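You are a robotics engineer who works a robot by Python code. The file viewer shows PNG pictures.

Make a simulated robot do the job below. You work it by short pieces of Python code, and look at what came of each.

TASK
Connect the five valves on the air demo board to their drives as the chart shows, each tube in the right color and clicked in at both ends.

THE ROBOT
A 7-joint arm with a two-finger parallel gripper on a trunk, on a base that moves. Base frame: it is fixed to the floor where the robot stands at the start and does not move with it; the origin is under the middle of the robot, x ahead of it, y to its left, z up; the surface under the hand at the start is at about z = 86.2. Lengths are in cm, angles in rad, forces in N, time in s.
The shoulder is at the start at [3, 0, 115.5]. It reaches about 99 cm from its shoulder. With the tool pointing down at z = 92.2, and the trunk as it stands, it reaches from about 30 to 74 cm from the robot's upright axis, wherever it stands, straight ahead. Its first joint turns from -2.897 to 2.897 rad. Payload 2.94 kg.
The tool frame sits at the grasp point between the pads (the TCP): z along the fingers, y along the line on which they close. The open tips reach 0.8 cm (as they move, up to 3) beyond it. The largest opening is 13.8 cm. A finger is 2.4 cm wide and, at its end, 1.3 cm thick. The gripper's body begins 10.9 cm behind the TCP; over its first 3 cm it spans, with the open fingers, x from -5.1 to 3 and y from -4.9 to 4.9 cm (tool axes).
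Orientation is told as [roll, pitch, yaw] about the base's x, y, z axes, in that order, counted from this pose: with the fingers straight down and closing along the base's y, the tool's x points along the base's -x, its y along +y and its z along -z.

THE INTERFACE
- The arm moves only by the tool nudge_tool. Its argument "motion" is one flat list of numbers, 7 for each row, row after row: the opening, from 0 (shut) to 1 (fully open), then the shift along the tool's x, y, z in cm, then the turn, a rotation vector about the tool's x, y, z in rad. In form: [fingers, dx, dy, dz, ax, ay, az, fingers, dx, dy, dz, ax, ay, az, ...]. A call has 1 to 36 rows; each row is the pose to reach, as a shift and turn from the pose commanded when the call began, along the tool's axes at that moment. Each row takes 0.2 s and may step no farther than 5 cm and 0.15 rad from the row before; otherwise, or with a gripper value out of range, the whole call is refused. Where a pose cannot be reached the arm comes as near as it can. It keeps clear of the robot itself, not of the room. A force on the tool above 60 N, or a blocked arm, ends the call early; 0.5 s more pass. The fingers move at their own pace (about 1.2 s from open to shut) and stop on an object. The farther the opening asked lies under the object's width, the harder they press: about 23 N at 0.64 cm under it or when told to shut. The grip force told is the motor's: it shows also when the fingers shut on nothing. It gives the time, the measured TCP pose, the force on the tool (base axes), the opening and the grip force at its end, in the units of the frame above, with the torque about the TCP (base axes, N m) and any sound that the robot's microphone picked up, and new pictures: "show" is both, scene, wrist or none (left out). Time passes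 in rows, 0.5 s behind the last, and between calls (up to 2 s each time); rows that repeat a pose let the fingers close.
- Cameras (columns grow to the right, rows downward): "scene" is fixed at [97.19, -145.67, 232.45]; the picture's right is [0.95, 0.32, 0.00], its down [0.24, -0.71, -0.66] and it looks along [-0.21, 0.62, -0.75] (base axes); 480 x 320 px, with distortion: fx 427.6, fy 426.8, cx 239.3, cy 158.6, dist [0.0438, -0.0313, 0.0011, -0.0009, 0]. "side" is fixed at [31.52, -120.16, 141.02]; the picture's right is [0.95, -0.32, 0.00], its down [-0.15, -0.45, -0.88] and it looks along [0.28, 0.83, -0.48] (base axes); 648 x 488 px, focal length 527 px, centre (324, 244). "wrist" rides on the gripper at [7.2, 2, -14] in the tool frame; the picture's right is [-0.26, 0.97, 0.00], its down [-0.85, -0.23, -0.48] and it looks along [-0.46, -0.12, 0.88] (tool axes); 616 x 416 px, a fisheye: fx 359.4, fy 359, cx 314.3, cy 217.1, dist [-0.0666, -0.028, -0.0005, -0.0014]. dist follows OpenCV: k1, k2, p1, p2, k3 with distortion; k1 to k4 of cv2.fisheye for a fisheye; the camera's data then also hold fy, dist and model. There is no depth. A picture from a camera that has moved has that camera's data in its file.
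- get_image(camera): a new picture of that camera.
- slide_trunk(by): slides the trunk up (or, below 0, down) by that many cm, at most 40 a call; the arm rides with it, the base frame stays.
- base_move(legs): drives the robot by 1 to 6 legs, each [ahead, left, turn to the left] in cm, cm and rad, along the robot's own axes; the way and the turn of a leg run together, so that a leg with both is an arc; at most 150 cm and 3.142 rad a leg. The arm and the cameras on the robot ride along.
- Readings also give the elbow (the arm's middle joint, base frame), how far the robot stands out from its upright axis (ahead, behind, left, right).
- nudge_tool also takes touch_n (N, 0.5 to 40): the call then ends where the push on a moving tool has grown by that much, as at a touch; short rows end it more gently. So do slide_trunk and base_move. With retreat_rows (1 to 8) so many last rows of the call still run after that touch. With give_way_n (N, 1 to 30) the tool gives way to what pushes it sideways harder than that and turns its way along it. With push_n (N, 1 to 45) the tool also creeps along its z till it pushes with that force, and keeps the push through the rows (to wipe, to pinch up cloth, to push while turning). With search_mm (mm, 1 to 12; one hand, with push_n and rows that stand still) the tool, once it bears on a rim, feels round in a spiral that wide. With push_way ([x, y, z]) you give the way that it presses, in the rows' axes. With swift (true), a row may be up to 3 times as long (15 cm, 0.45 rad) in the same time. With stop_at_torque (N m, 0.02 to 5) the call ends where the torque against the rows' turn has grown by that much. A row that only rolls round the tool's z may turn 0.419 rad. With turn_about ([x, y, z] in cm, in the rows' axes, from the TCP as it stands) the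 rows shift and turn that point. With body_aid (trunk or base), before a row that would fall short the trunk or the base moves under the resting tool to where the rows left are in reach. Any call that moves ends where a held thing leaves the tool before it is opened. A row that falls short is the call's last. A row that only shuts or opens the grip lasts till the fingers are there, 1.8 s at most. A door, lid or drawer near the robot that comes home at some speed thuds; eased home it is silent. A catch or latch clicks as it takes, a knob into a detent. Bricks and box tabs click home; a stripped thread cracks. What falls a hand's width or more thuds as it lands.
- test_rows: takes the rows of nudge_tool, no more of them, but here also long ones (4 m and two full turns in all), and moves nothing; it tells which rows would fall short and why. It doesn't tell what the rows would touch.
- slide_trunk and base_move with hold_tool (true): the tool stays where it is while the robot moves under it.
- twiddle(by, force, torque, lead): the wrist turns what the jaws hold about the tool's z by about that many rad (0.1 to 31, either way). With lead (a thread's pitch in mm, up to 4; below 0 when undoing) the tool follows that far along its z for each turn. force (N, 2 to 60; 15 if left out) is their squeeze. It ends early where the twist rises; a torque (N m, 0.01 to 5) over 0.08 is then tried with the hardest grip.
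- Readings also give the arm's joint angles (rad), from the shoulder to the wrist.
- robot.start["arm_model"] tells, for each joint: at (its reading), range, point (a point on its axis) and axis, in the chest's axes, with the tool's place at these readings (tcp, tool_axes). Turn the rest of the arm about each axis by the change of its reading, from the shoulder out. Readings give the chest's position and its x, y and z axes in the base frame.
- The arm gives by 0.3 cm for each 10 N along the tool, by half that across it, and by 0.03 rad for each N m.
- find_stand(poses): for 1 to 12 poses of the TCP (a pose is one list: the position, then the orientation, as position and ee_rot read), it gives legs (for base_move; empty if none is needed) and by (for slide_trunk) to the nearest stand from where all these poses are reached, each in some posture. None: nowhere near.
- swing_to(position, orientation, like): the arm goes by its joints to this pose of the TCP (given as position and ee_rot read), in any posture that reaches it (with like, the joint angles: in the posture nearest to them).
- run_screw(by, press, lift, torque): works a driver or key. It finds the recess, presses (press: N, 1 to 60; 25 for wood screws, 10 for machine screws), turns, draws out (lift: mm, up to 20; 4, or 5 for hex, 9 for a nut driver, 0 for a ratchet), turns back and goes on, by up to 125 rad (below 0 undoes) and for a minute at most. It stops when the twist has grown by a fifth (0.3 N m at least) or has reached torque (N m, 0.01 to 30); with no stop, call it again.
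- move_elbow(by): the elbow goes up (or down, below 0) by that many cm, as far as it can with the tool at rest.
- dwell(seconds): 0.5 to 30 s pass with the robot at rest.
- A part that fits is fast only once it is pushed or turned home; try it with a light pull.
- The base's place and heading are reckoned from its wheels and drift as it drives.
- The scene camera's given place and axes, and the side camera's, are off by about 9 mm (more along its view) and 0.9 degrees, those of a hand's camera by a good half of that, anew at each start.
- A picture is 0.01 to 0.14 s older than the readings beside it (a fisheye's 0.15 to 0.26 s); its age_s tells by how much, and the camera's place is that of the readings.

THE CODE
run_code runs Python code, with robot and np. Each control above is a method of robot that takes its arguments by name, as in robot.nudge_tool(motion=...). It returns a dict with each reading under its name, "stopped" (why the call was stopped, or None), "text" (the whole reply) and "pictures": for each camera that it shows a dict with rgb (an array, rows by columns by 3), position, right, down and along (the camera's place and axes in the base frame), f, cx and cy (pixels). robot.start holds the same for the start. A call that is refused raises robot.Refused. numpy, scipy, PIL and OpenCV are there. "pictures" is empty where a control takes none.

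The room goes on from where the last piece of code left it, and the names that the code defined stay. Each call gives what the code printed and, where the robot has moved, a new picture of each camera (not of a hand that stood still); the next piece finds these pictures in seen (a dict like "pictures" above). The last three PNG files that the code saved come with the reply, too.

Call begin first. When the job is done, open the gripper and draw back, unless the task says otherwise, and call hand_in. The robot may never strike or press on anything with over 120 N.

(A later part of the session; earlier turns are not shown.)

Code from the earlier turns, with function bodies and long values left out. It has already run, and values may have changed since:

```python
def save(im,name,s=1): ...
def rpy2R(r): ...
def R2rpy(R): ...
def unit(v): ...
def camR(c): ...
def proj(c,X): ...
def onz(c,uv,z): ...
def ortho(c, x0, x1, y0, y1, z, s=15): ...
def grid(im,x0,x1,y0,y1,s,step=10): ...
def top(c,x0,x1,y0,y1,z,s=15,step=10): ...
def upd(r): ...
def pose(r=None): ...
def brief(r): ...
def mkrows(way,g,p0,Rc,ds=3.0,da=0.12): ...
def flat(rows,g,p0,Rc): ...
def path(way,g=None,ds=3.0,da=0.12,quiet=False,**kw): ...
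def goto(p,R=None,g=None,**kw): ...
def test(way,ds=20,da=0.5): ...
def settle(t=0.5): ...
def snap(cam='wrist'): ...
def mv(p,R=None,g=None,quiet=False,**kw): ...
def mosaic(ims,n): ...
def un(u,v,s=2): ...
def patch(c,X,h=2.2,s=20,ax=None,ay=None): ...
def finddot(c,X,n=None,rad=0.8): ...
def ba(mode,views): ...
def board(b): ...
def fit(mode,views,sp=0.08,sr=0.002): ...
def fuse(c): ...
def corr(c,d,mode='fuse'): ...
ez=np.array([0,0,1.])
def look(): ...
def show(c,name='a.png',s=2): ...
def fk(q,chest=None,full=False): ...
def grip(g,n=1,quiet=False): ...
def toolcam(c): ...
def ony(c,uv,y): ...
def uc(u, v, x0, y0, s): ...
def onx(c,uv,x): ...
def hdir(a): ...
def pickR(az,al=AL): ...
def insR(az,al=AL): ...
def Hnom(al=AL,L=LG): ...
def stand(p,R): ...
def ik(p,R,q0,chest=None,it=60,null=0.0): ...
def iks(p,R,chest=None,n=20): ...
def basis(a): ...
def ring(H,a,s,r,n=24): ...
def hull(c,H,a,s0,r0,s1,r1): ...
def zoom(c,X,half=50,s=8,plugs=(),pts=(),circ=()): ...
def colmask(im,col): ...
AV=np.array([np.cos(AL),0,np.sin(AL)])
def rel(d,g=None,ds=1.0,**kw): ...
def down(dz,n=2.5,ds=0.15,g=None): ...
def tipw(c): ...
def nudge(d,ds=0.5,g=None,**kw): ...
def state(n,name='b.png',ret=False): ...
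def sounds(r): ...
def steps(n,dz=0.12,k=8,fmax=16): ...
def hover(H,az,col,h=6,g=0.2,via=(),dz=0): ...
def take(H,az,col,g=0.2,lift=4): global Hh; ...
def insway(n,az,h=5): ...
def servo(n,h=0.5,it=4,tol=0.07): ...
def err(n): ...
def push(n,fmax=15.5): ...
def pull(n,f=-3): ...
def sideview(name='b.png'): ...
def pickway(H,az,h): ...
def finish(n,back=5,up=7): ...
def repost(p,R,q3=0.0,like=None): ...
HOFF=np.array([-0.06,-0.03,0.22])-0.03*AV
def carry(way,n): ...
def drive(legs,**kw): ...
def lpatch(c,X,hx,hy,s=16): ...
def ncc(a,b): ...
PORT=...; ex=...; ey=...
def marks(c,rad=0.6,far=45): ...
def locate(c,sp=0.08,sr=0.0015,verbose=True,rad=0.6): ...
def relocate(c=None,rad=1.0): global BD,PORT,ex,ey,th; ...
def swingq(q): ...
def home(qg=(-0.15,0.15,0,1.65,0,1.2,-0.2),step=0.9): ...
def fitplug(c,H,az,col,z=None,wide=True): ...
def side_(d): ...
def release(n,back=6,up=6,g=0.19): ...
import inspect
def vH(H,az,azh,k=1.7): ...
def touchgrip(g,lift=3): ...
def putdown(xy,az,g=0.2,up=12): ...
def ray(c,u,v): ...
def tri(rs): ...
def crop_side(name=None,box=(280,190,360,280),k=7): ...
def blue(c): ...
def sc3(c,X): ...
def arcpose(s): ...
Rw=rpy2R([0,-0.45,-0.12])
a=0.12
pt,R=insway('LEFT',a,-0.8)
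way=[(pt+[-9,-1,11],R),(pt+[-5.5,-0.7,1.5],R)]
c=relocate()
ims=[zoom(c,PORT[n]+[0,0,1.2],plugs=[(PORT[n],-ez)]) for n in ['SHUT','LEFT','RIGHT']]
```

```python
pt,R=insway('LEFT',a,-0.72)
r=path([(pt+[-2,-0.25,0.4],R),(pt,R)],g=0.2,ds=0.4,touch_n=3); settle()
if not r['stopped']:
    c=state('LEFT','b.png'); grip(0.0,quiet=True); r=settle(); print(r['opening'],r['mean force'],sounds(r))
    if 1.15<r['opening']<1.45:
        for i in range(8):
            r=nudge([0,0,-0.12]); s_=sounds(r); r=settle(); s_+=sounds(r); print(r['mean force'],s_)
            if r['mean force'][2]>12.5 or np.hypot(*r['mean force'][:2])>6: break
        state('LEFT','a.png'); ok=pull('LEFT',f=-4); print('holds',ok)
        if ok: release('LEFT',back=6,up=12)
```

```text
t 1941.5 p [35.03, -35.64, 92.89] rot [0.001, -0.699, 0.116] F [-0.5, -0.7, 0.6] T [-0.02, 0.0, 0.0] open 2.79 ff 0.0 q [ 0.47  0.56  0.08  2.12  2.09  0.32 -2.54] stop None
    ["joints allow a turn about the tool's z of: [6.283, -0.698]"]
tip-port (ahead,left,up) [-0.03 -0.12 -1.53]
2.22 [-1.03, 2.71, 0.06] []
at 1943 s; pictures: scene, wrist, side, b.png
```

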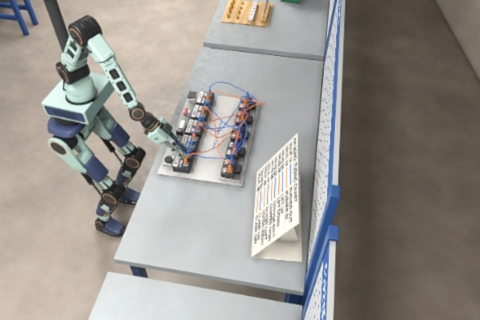

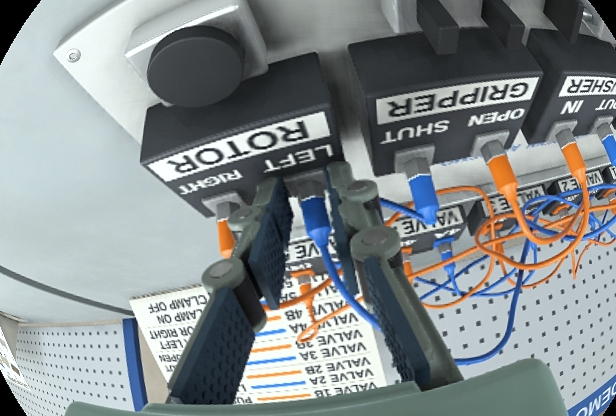

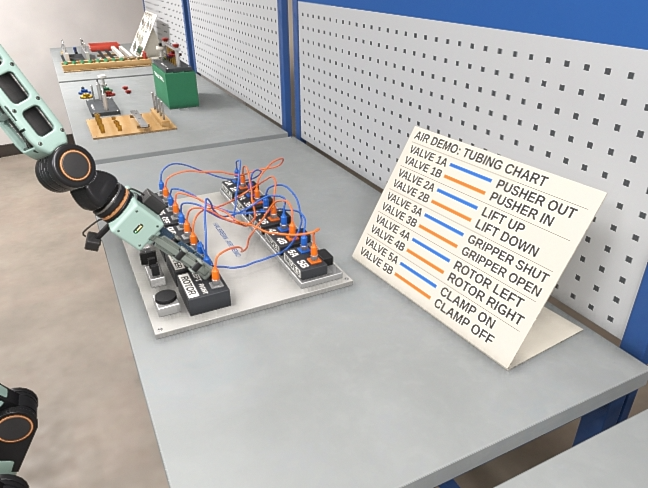

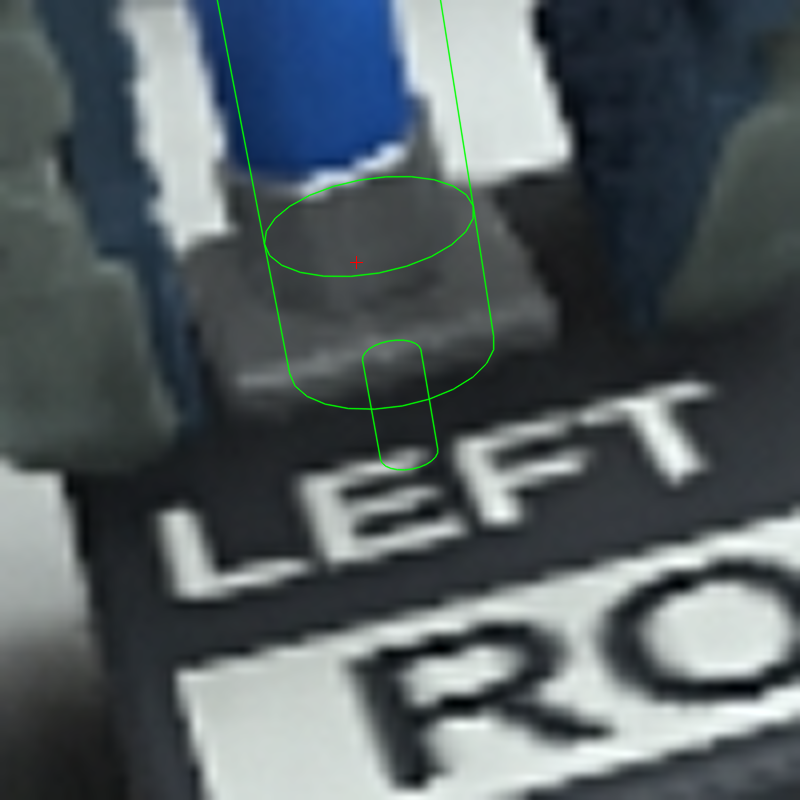

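```python
grip(0.2,quiet=True); nudge(np.array([0,0,0.8])+0.17*ey-0.1*ex,ds=0.3); settle()
c=state('LEFT','b.png'); grip(0.0,quiet=True); r=settle(); print(r['opening'],r['mean force'],sounds(r))
if 1.15<r['opening']<1.45:
    for i in range(8):
        r=nudge([0,0,-0.12]); s_=sounds(r); r=settle(); s_+=sounds(r); print(r['mean force'],s_)
        if r['mean force'][2]>12.5 or np.hypot(*r['mean force'][:2])>6: break
    state('LEFT','a.png'); ok=pull('LEFT',f=-4); print('holds',ok)
    if ok: release('LEFT',back=6,up=3)
```

```text
tip-port (ahead,left,up) [-0.15 -0.03 -0.78]
1.29 [0.46, 0.02, 0.09] []
[1.88, 0.39, 1.86] []
[2.51, -0.84, 3.96] []
[0.16, -0.75, 7.86] []
[0.42, -0.54, 9.68] []
[-0.39, -0.86, 11.49] []
[-0.12, -0.54, 13.13] []
tip-port (ahead,left,up) [-0.1   0.01 -0.85]
pull 4 [-0.17  0.01 -0.84] F [ 3.37 -1.8  -4.58] 1.29 []
holds True
t 1962.0 p [30.81, -35.93, 101.47] rot [0.0, -0.694, 0.117] F [0.4, 0.8, -0.1] T [-0.01, -0.01, -0.02] open 2.66 ff 0.1 q [ 0.62  0.28  0.19  2.22  1.47  0.29 -1.92] stop None
    ["joints allow a turn about the tool's z of: [4.887, -1.047]"]
at 1962 s; pictures: scene, wrist, side, b.png, a.png
```

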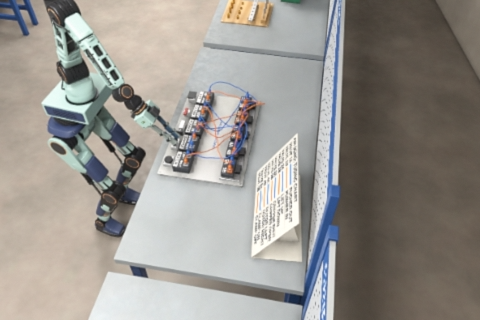

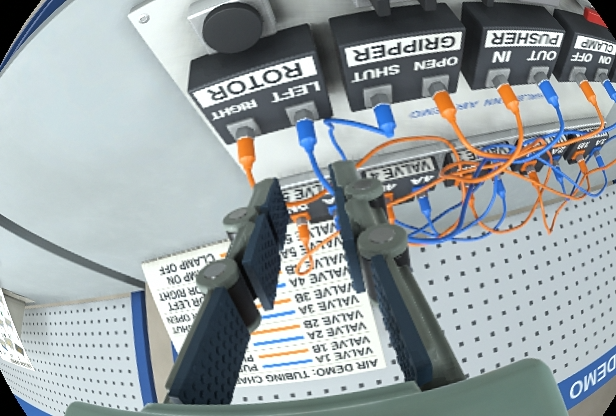

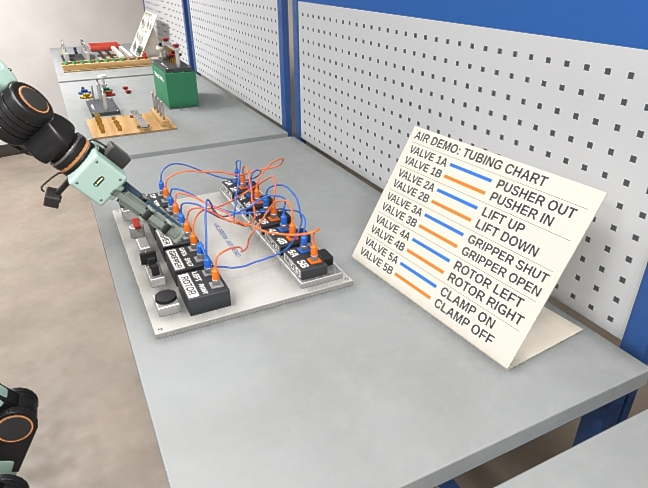

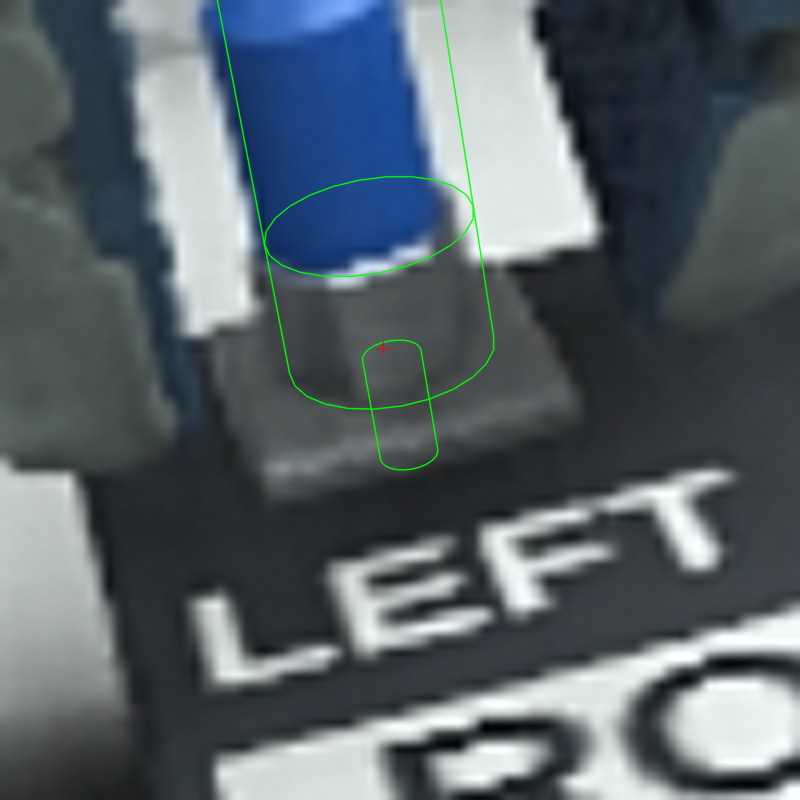

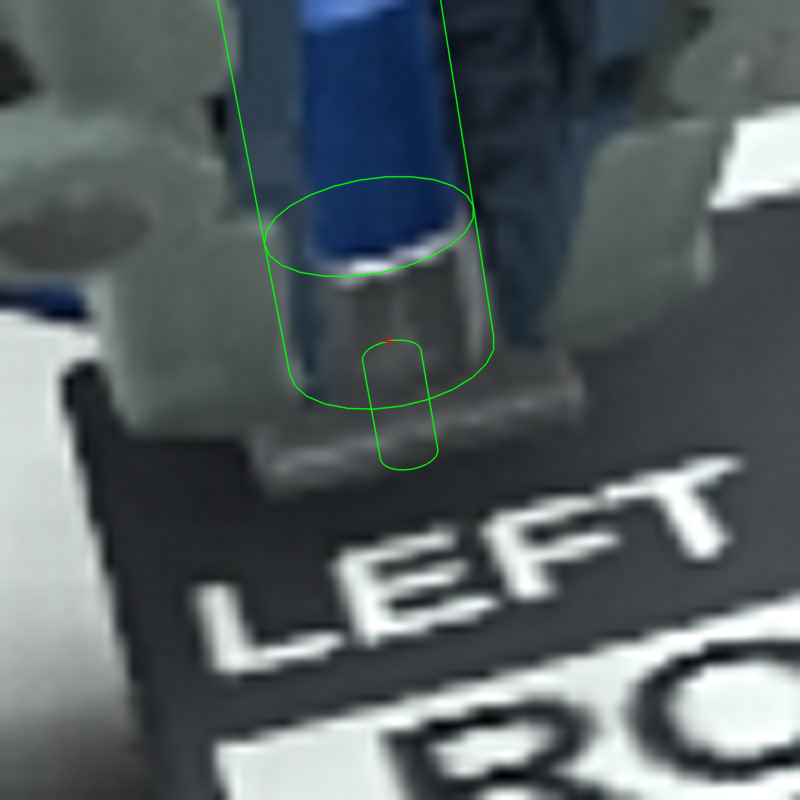

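```python
views=[]
for p in [(29,-33,110),(28,-14,110),(27,2,110),(40,0,117),(42,-16,117),(44,-32,117)]:
    Rv=rpy2R([0,-0.25,0.12]); w=[(np.array(p,float),Rv)]
    t=test(w)
    if 'every row' not in t: print(p,t[:120]); continue
    r=path(w,g=0.9,ds=2.0,touch_n=4,quiet=True); settle(); views.append(relocate(rad=1.2))
    if r['stopped']: break
import cv2
def best(n):
    X=PORT[n]+[0,0,1.5]; b=None
    for c in views:
        u=proj(c,X[None])[0]
        if not(30<u[0]<585 and 25<u[1]<390): continue
        if u[1]>140 and not (215<u[0]<400): continue
        d=np.linalg.norm(X-np.array(c['position']))
        if b is None or d<b[0]: b=(d,c)
    return b
tiles=[]
for n in ['UP','DOWN','ON','OFF','OUT','IN','OPEN','SHUT','LEFT','RIGHT','1A','1B','2A','2B','3A','3B','4A','4B','5A','5B']:
    b=best(n)
    if b is None: im=np.zeros((280,280,3),np.uint8)
    else: im=cv2.resize(np.array(zoom(b[1],PORT[n]+[0,0,1.2],half=int(1150/b[0]),s=6,plugs=[(PORT[n],-ez)])),(280,280))
    im=np.ascontiguousarray(im); cv2.putText(im,n,(5,24),0,0.8,(255,0,0),2); tiles.append(im)
save(np.vstack([np.hstack(tiles[i:i+5]) for i in range(0,20,5)]),'a.png')
```

```text
relocate 13 shift [0.142, 0.039, -0.002, -0.009] res 0.2 board [54.322, -14.169, 90.234, 0.117]
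relocate 13 shift [-0.01, 0.11, 0.002, -0.024] res 0.2 board [54.312, -14.059, 90.234, 0.119]
relocate 10 shift [0.034, -0.146, -0.002, 0.006] res 0.2 board [54.346, -14.205, 90.234, 0.117]
relocate 8 shift [0.038, 0.001, 0.0, 0.039] res 0.2 board [54.385, -14.204, 90.234, 0.117]
relocate 11 shift [-0.09, -0.063, 0.0, 0.008] res 0.1 board [54.294, -14.267, 90.234, 0.118]
relocate 6 shift [-0.009, 0.061, 0.001, 0.082] res 0.2 board [54.286, -14.206, 90.234, 0.119]
at 2004 s; pictures: scene, wrist, side, a.png
```

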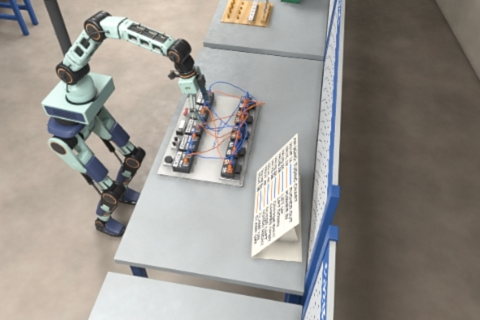

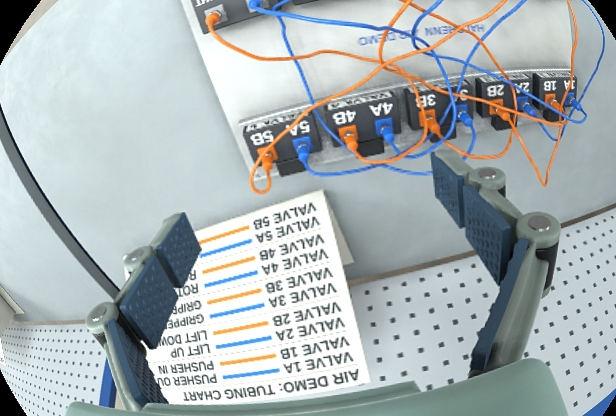

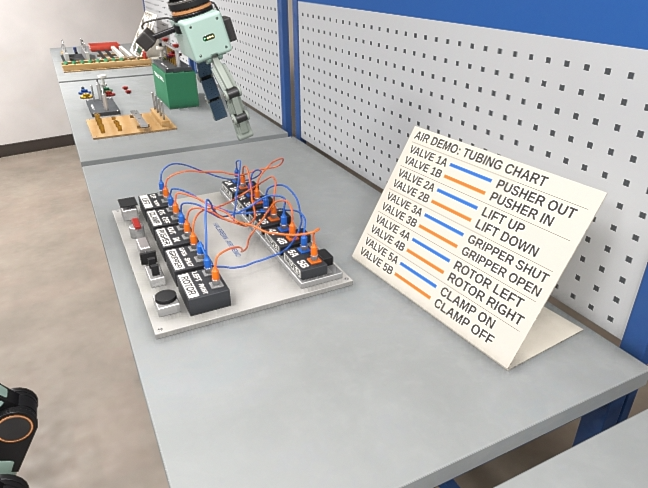

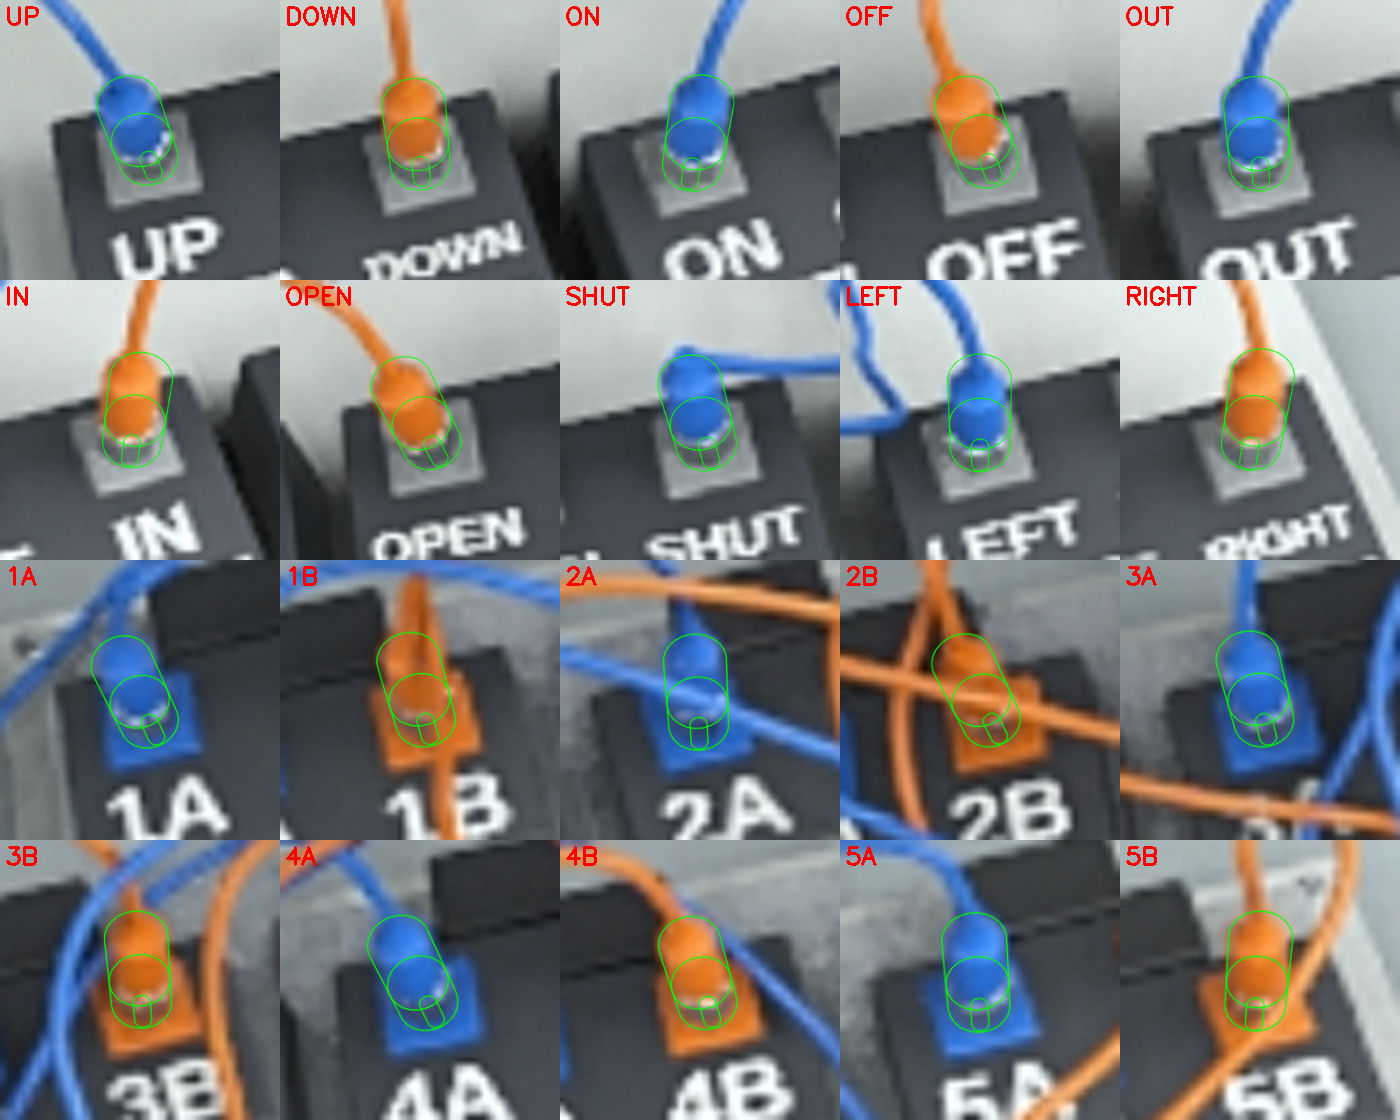

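```python
path([(np.array([30,-26,125.]),rpy2R([0,-0.1,0]))],g=1.0,ds=2.5); settle()
drive([[-20,0,0]]); robot.dwell(seconds=3); r=settle(); brief(r); sideview()
from PIL import Image
s0=robot.start['pictures']['side']['rgb'] if 'side' in robot.start['pictures'] else None
s1=robot.get_image(camera='scene')['pictures']['scene']['rgb']; s00=robot.start['pictures']['scene']['rgb']
save(np.hstack([s00,s1]),'a.png',1.6)
```

```text
t 2006.3 p [30.1, -26.27, 124.98] rot [0.006, -0.105, -0.004] F [-0.3, -0.9, -0.2] T [0.03, 0.01, -0.01] open 13.74 ff 0.1 q [ 0.04  0.26 -0.06  1.32  0.03  1.46 -0.09] stop None
    ["joints allow a turn about the tool's z of: [3.142, -2.967]"]
t 2009.1 p [9.73, -26.27, 125.03] rot [-0.001, -0.101, 0.001] F [0.1, 0.6, -0.1] T [0.02, -0.03, 0.02] open 13.74 ff 0.0 q [ 0.04  0.26 -0.06  1.31  0.03  1.47 -0.09] stop None
    ['mean force: [0.45, -0.17, 0.05]']
[-43.28, -22.7, 0.022] [57.0, 28.3, 28.3, 28.3]
t 2012.7 p [9.72, -26.27, 125.03] rot [-0.001, -0.101, 0.001] F [0.8, -0.9, 0.2] T [0.01, 0.03, 0.02] open 13.74 ff 0.0 q [ 0.04  0.26 -0.06  1.31  0.03  1.47 -0.09] stop None
    ['mean force: [-0.4, 0.1, -0.22]']
at 2013 s; pictures: scene, wrist, side, b.png, a.png
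```

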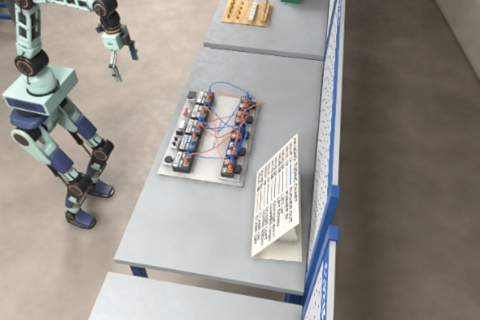

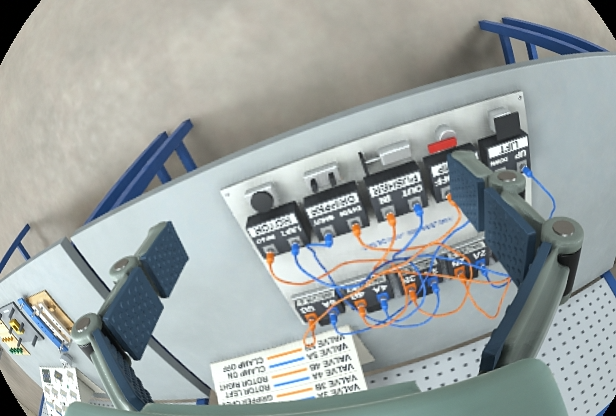

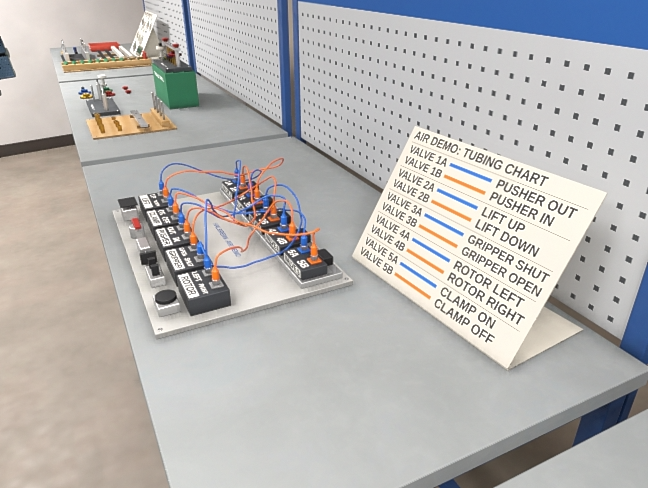

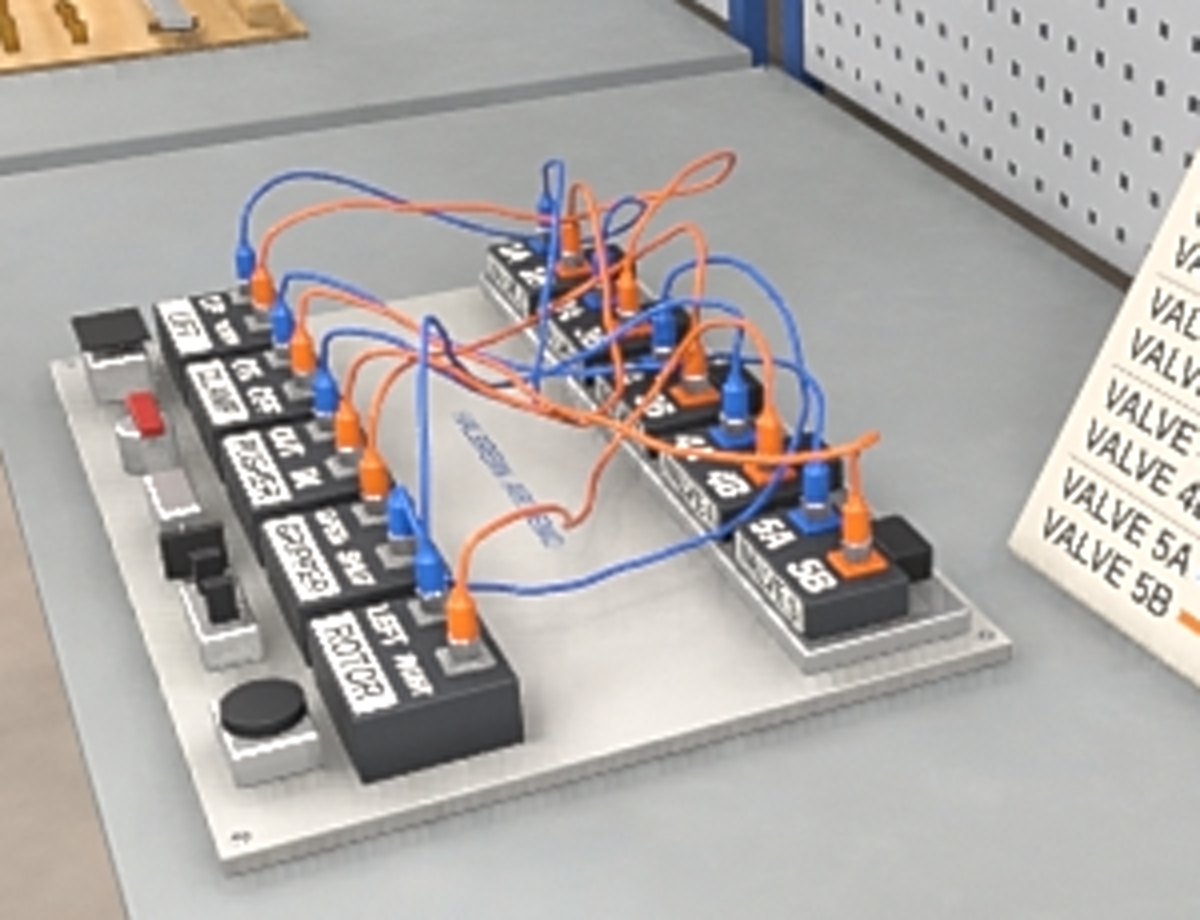

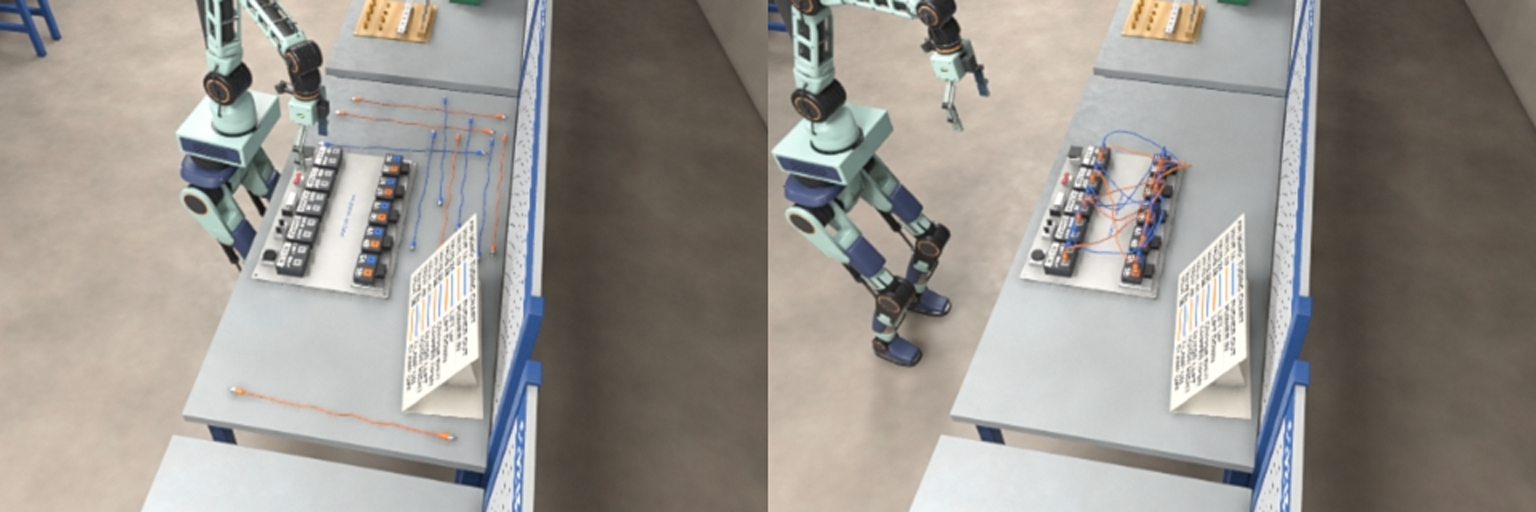

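Request:
hand_in()

```text
Handed in.
```

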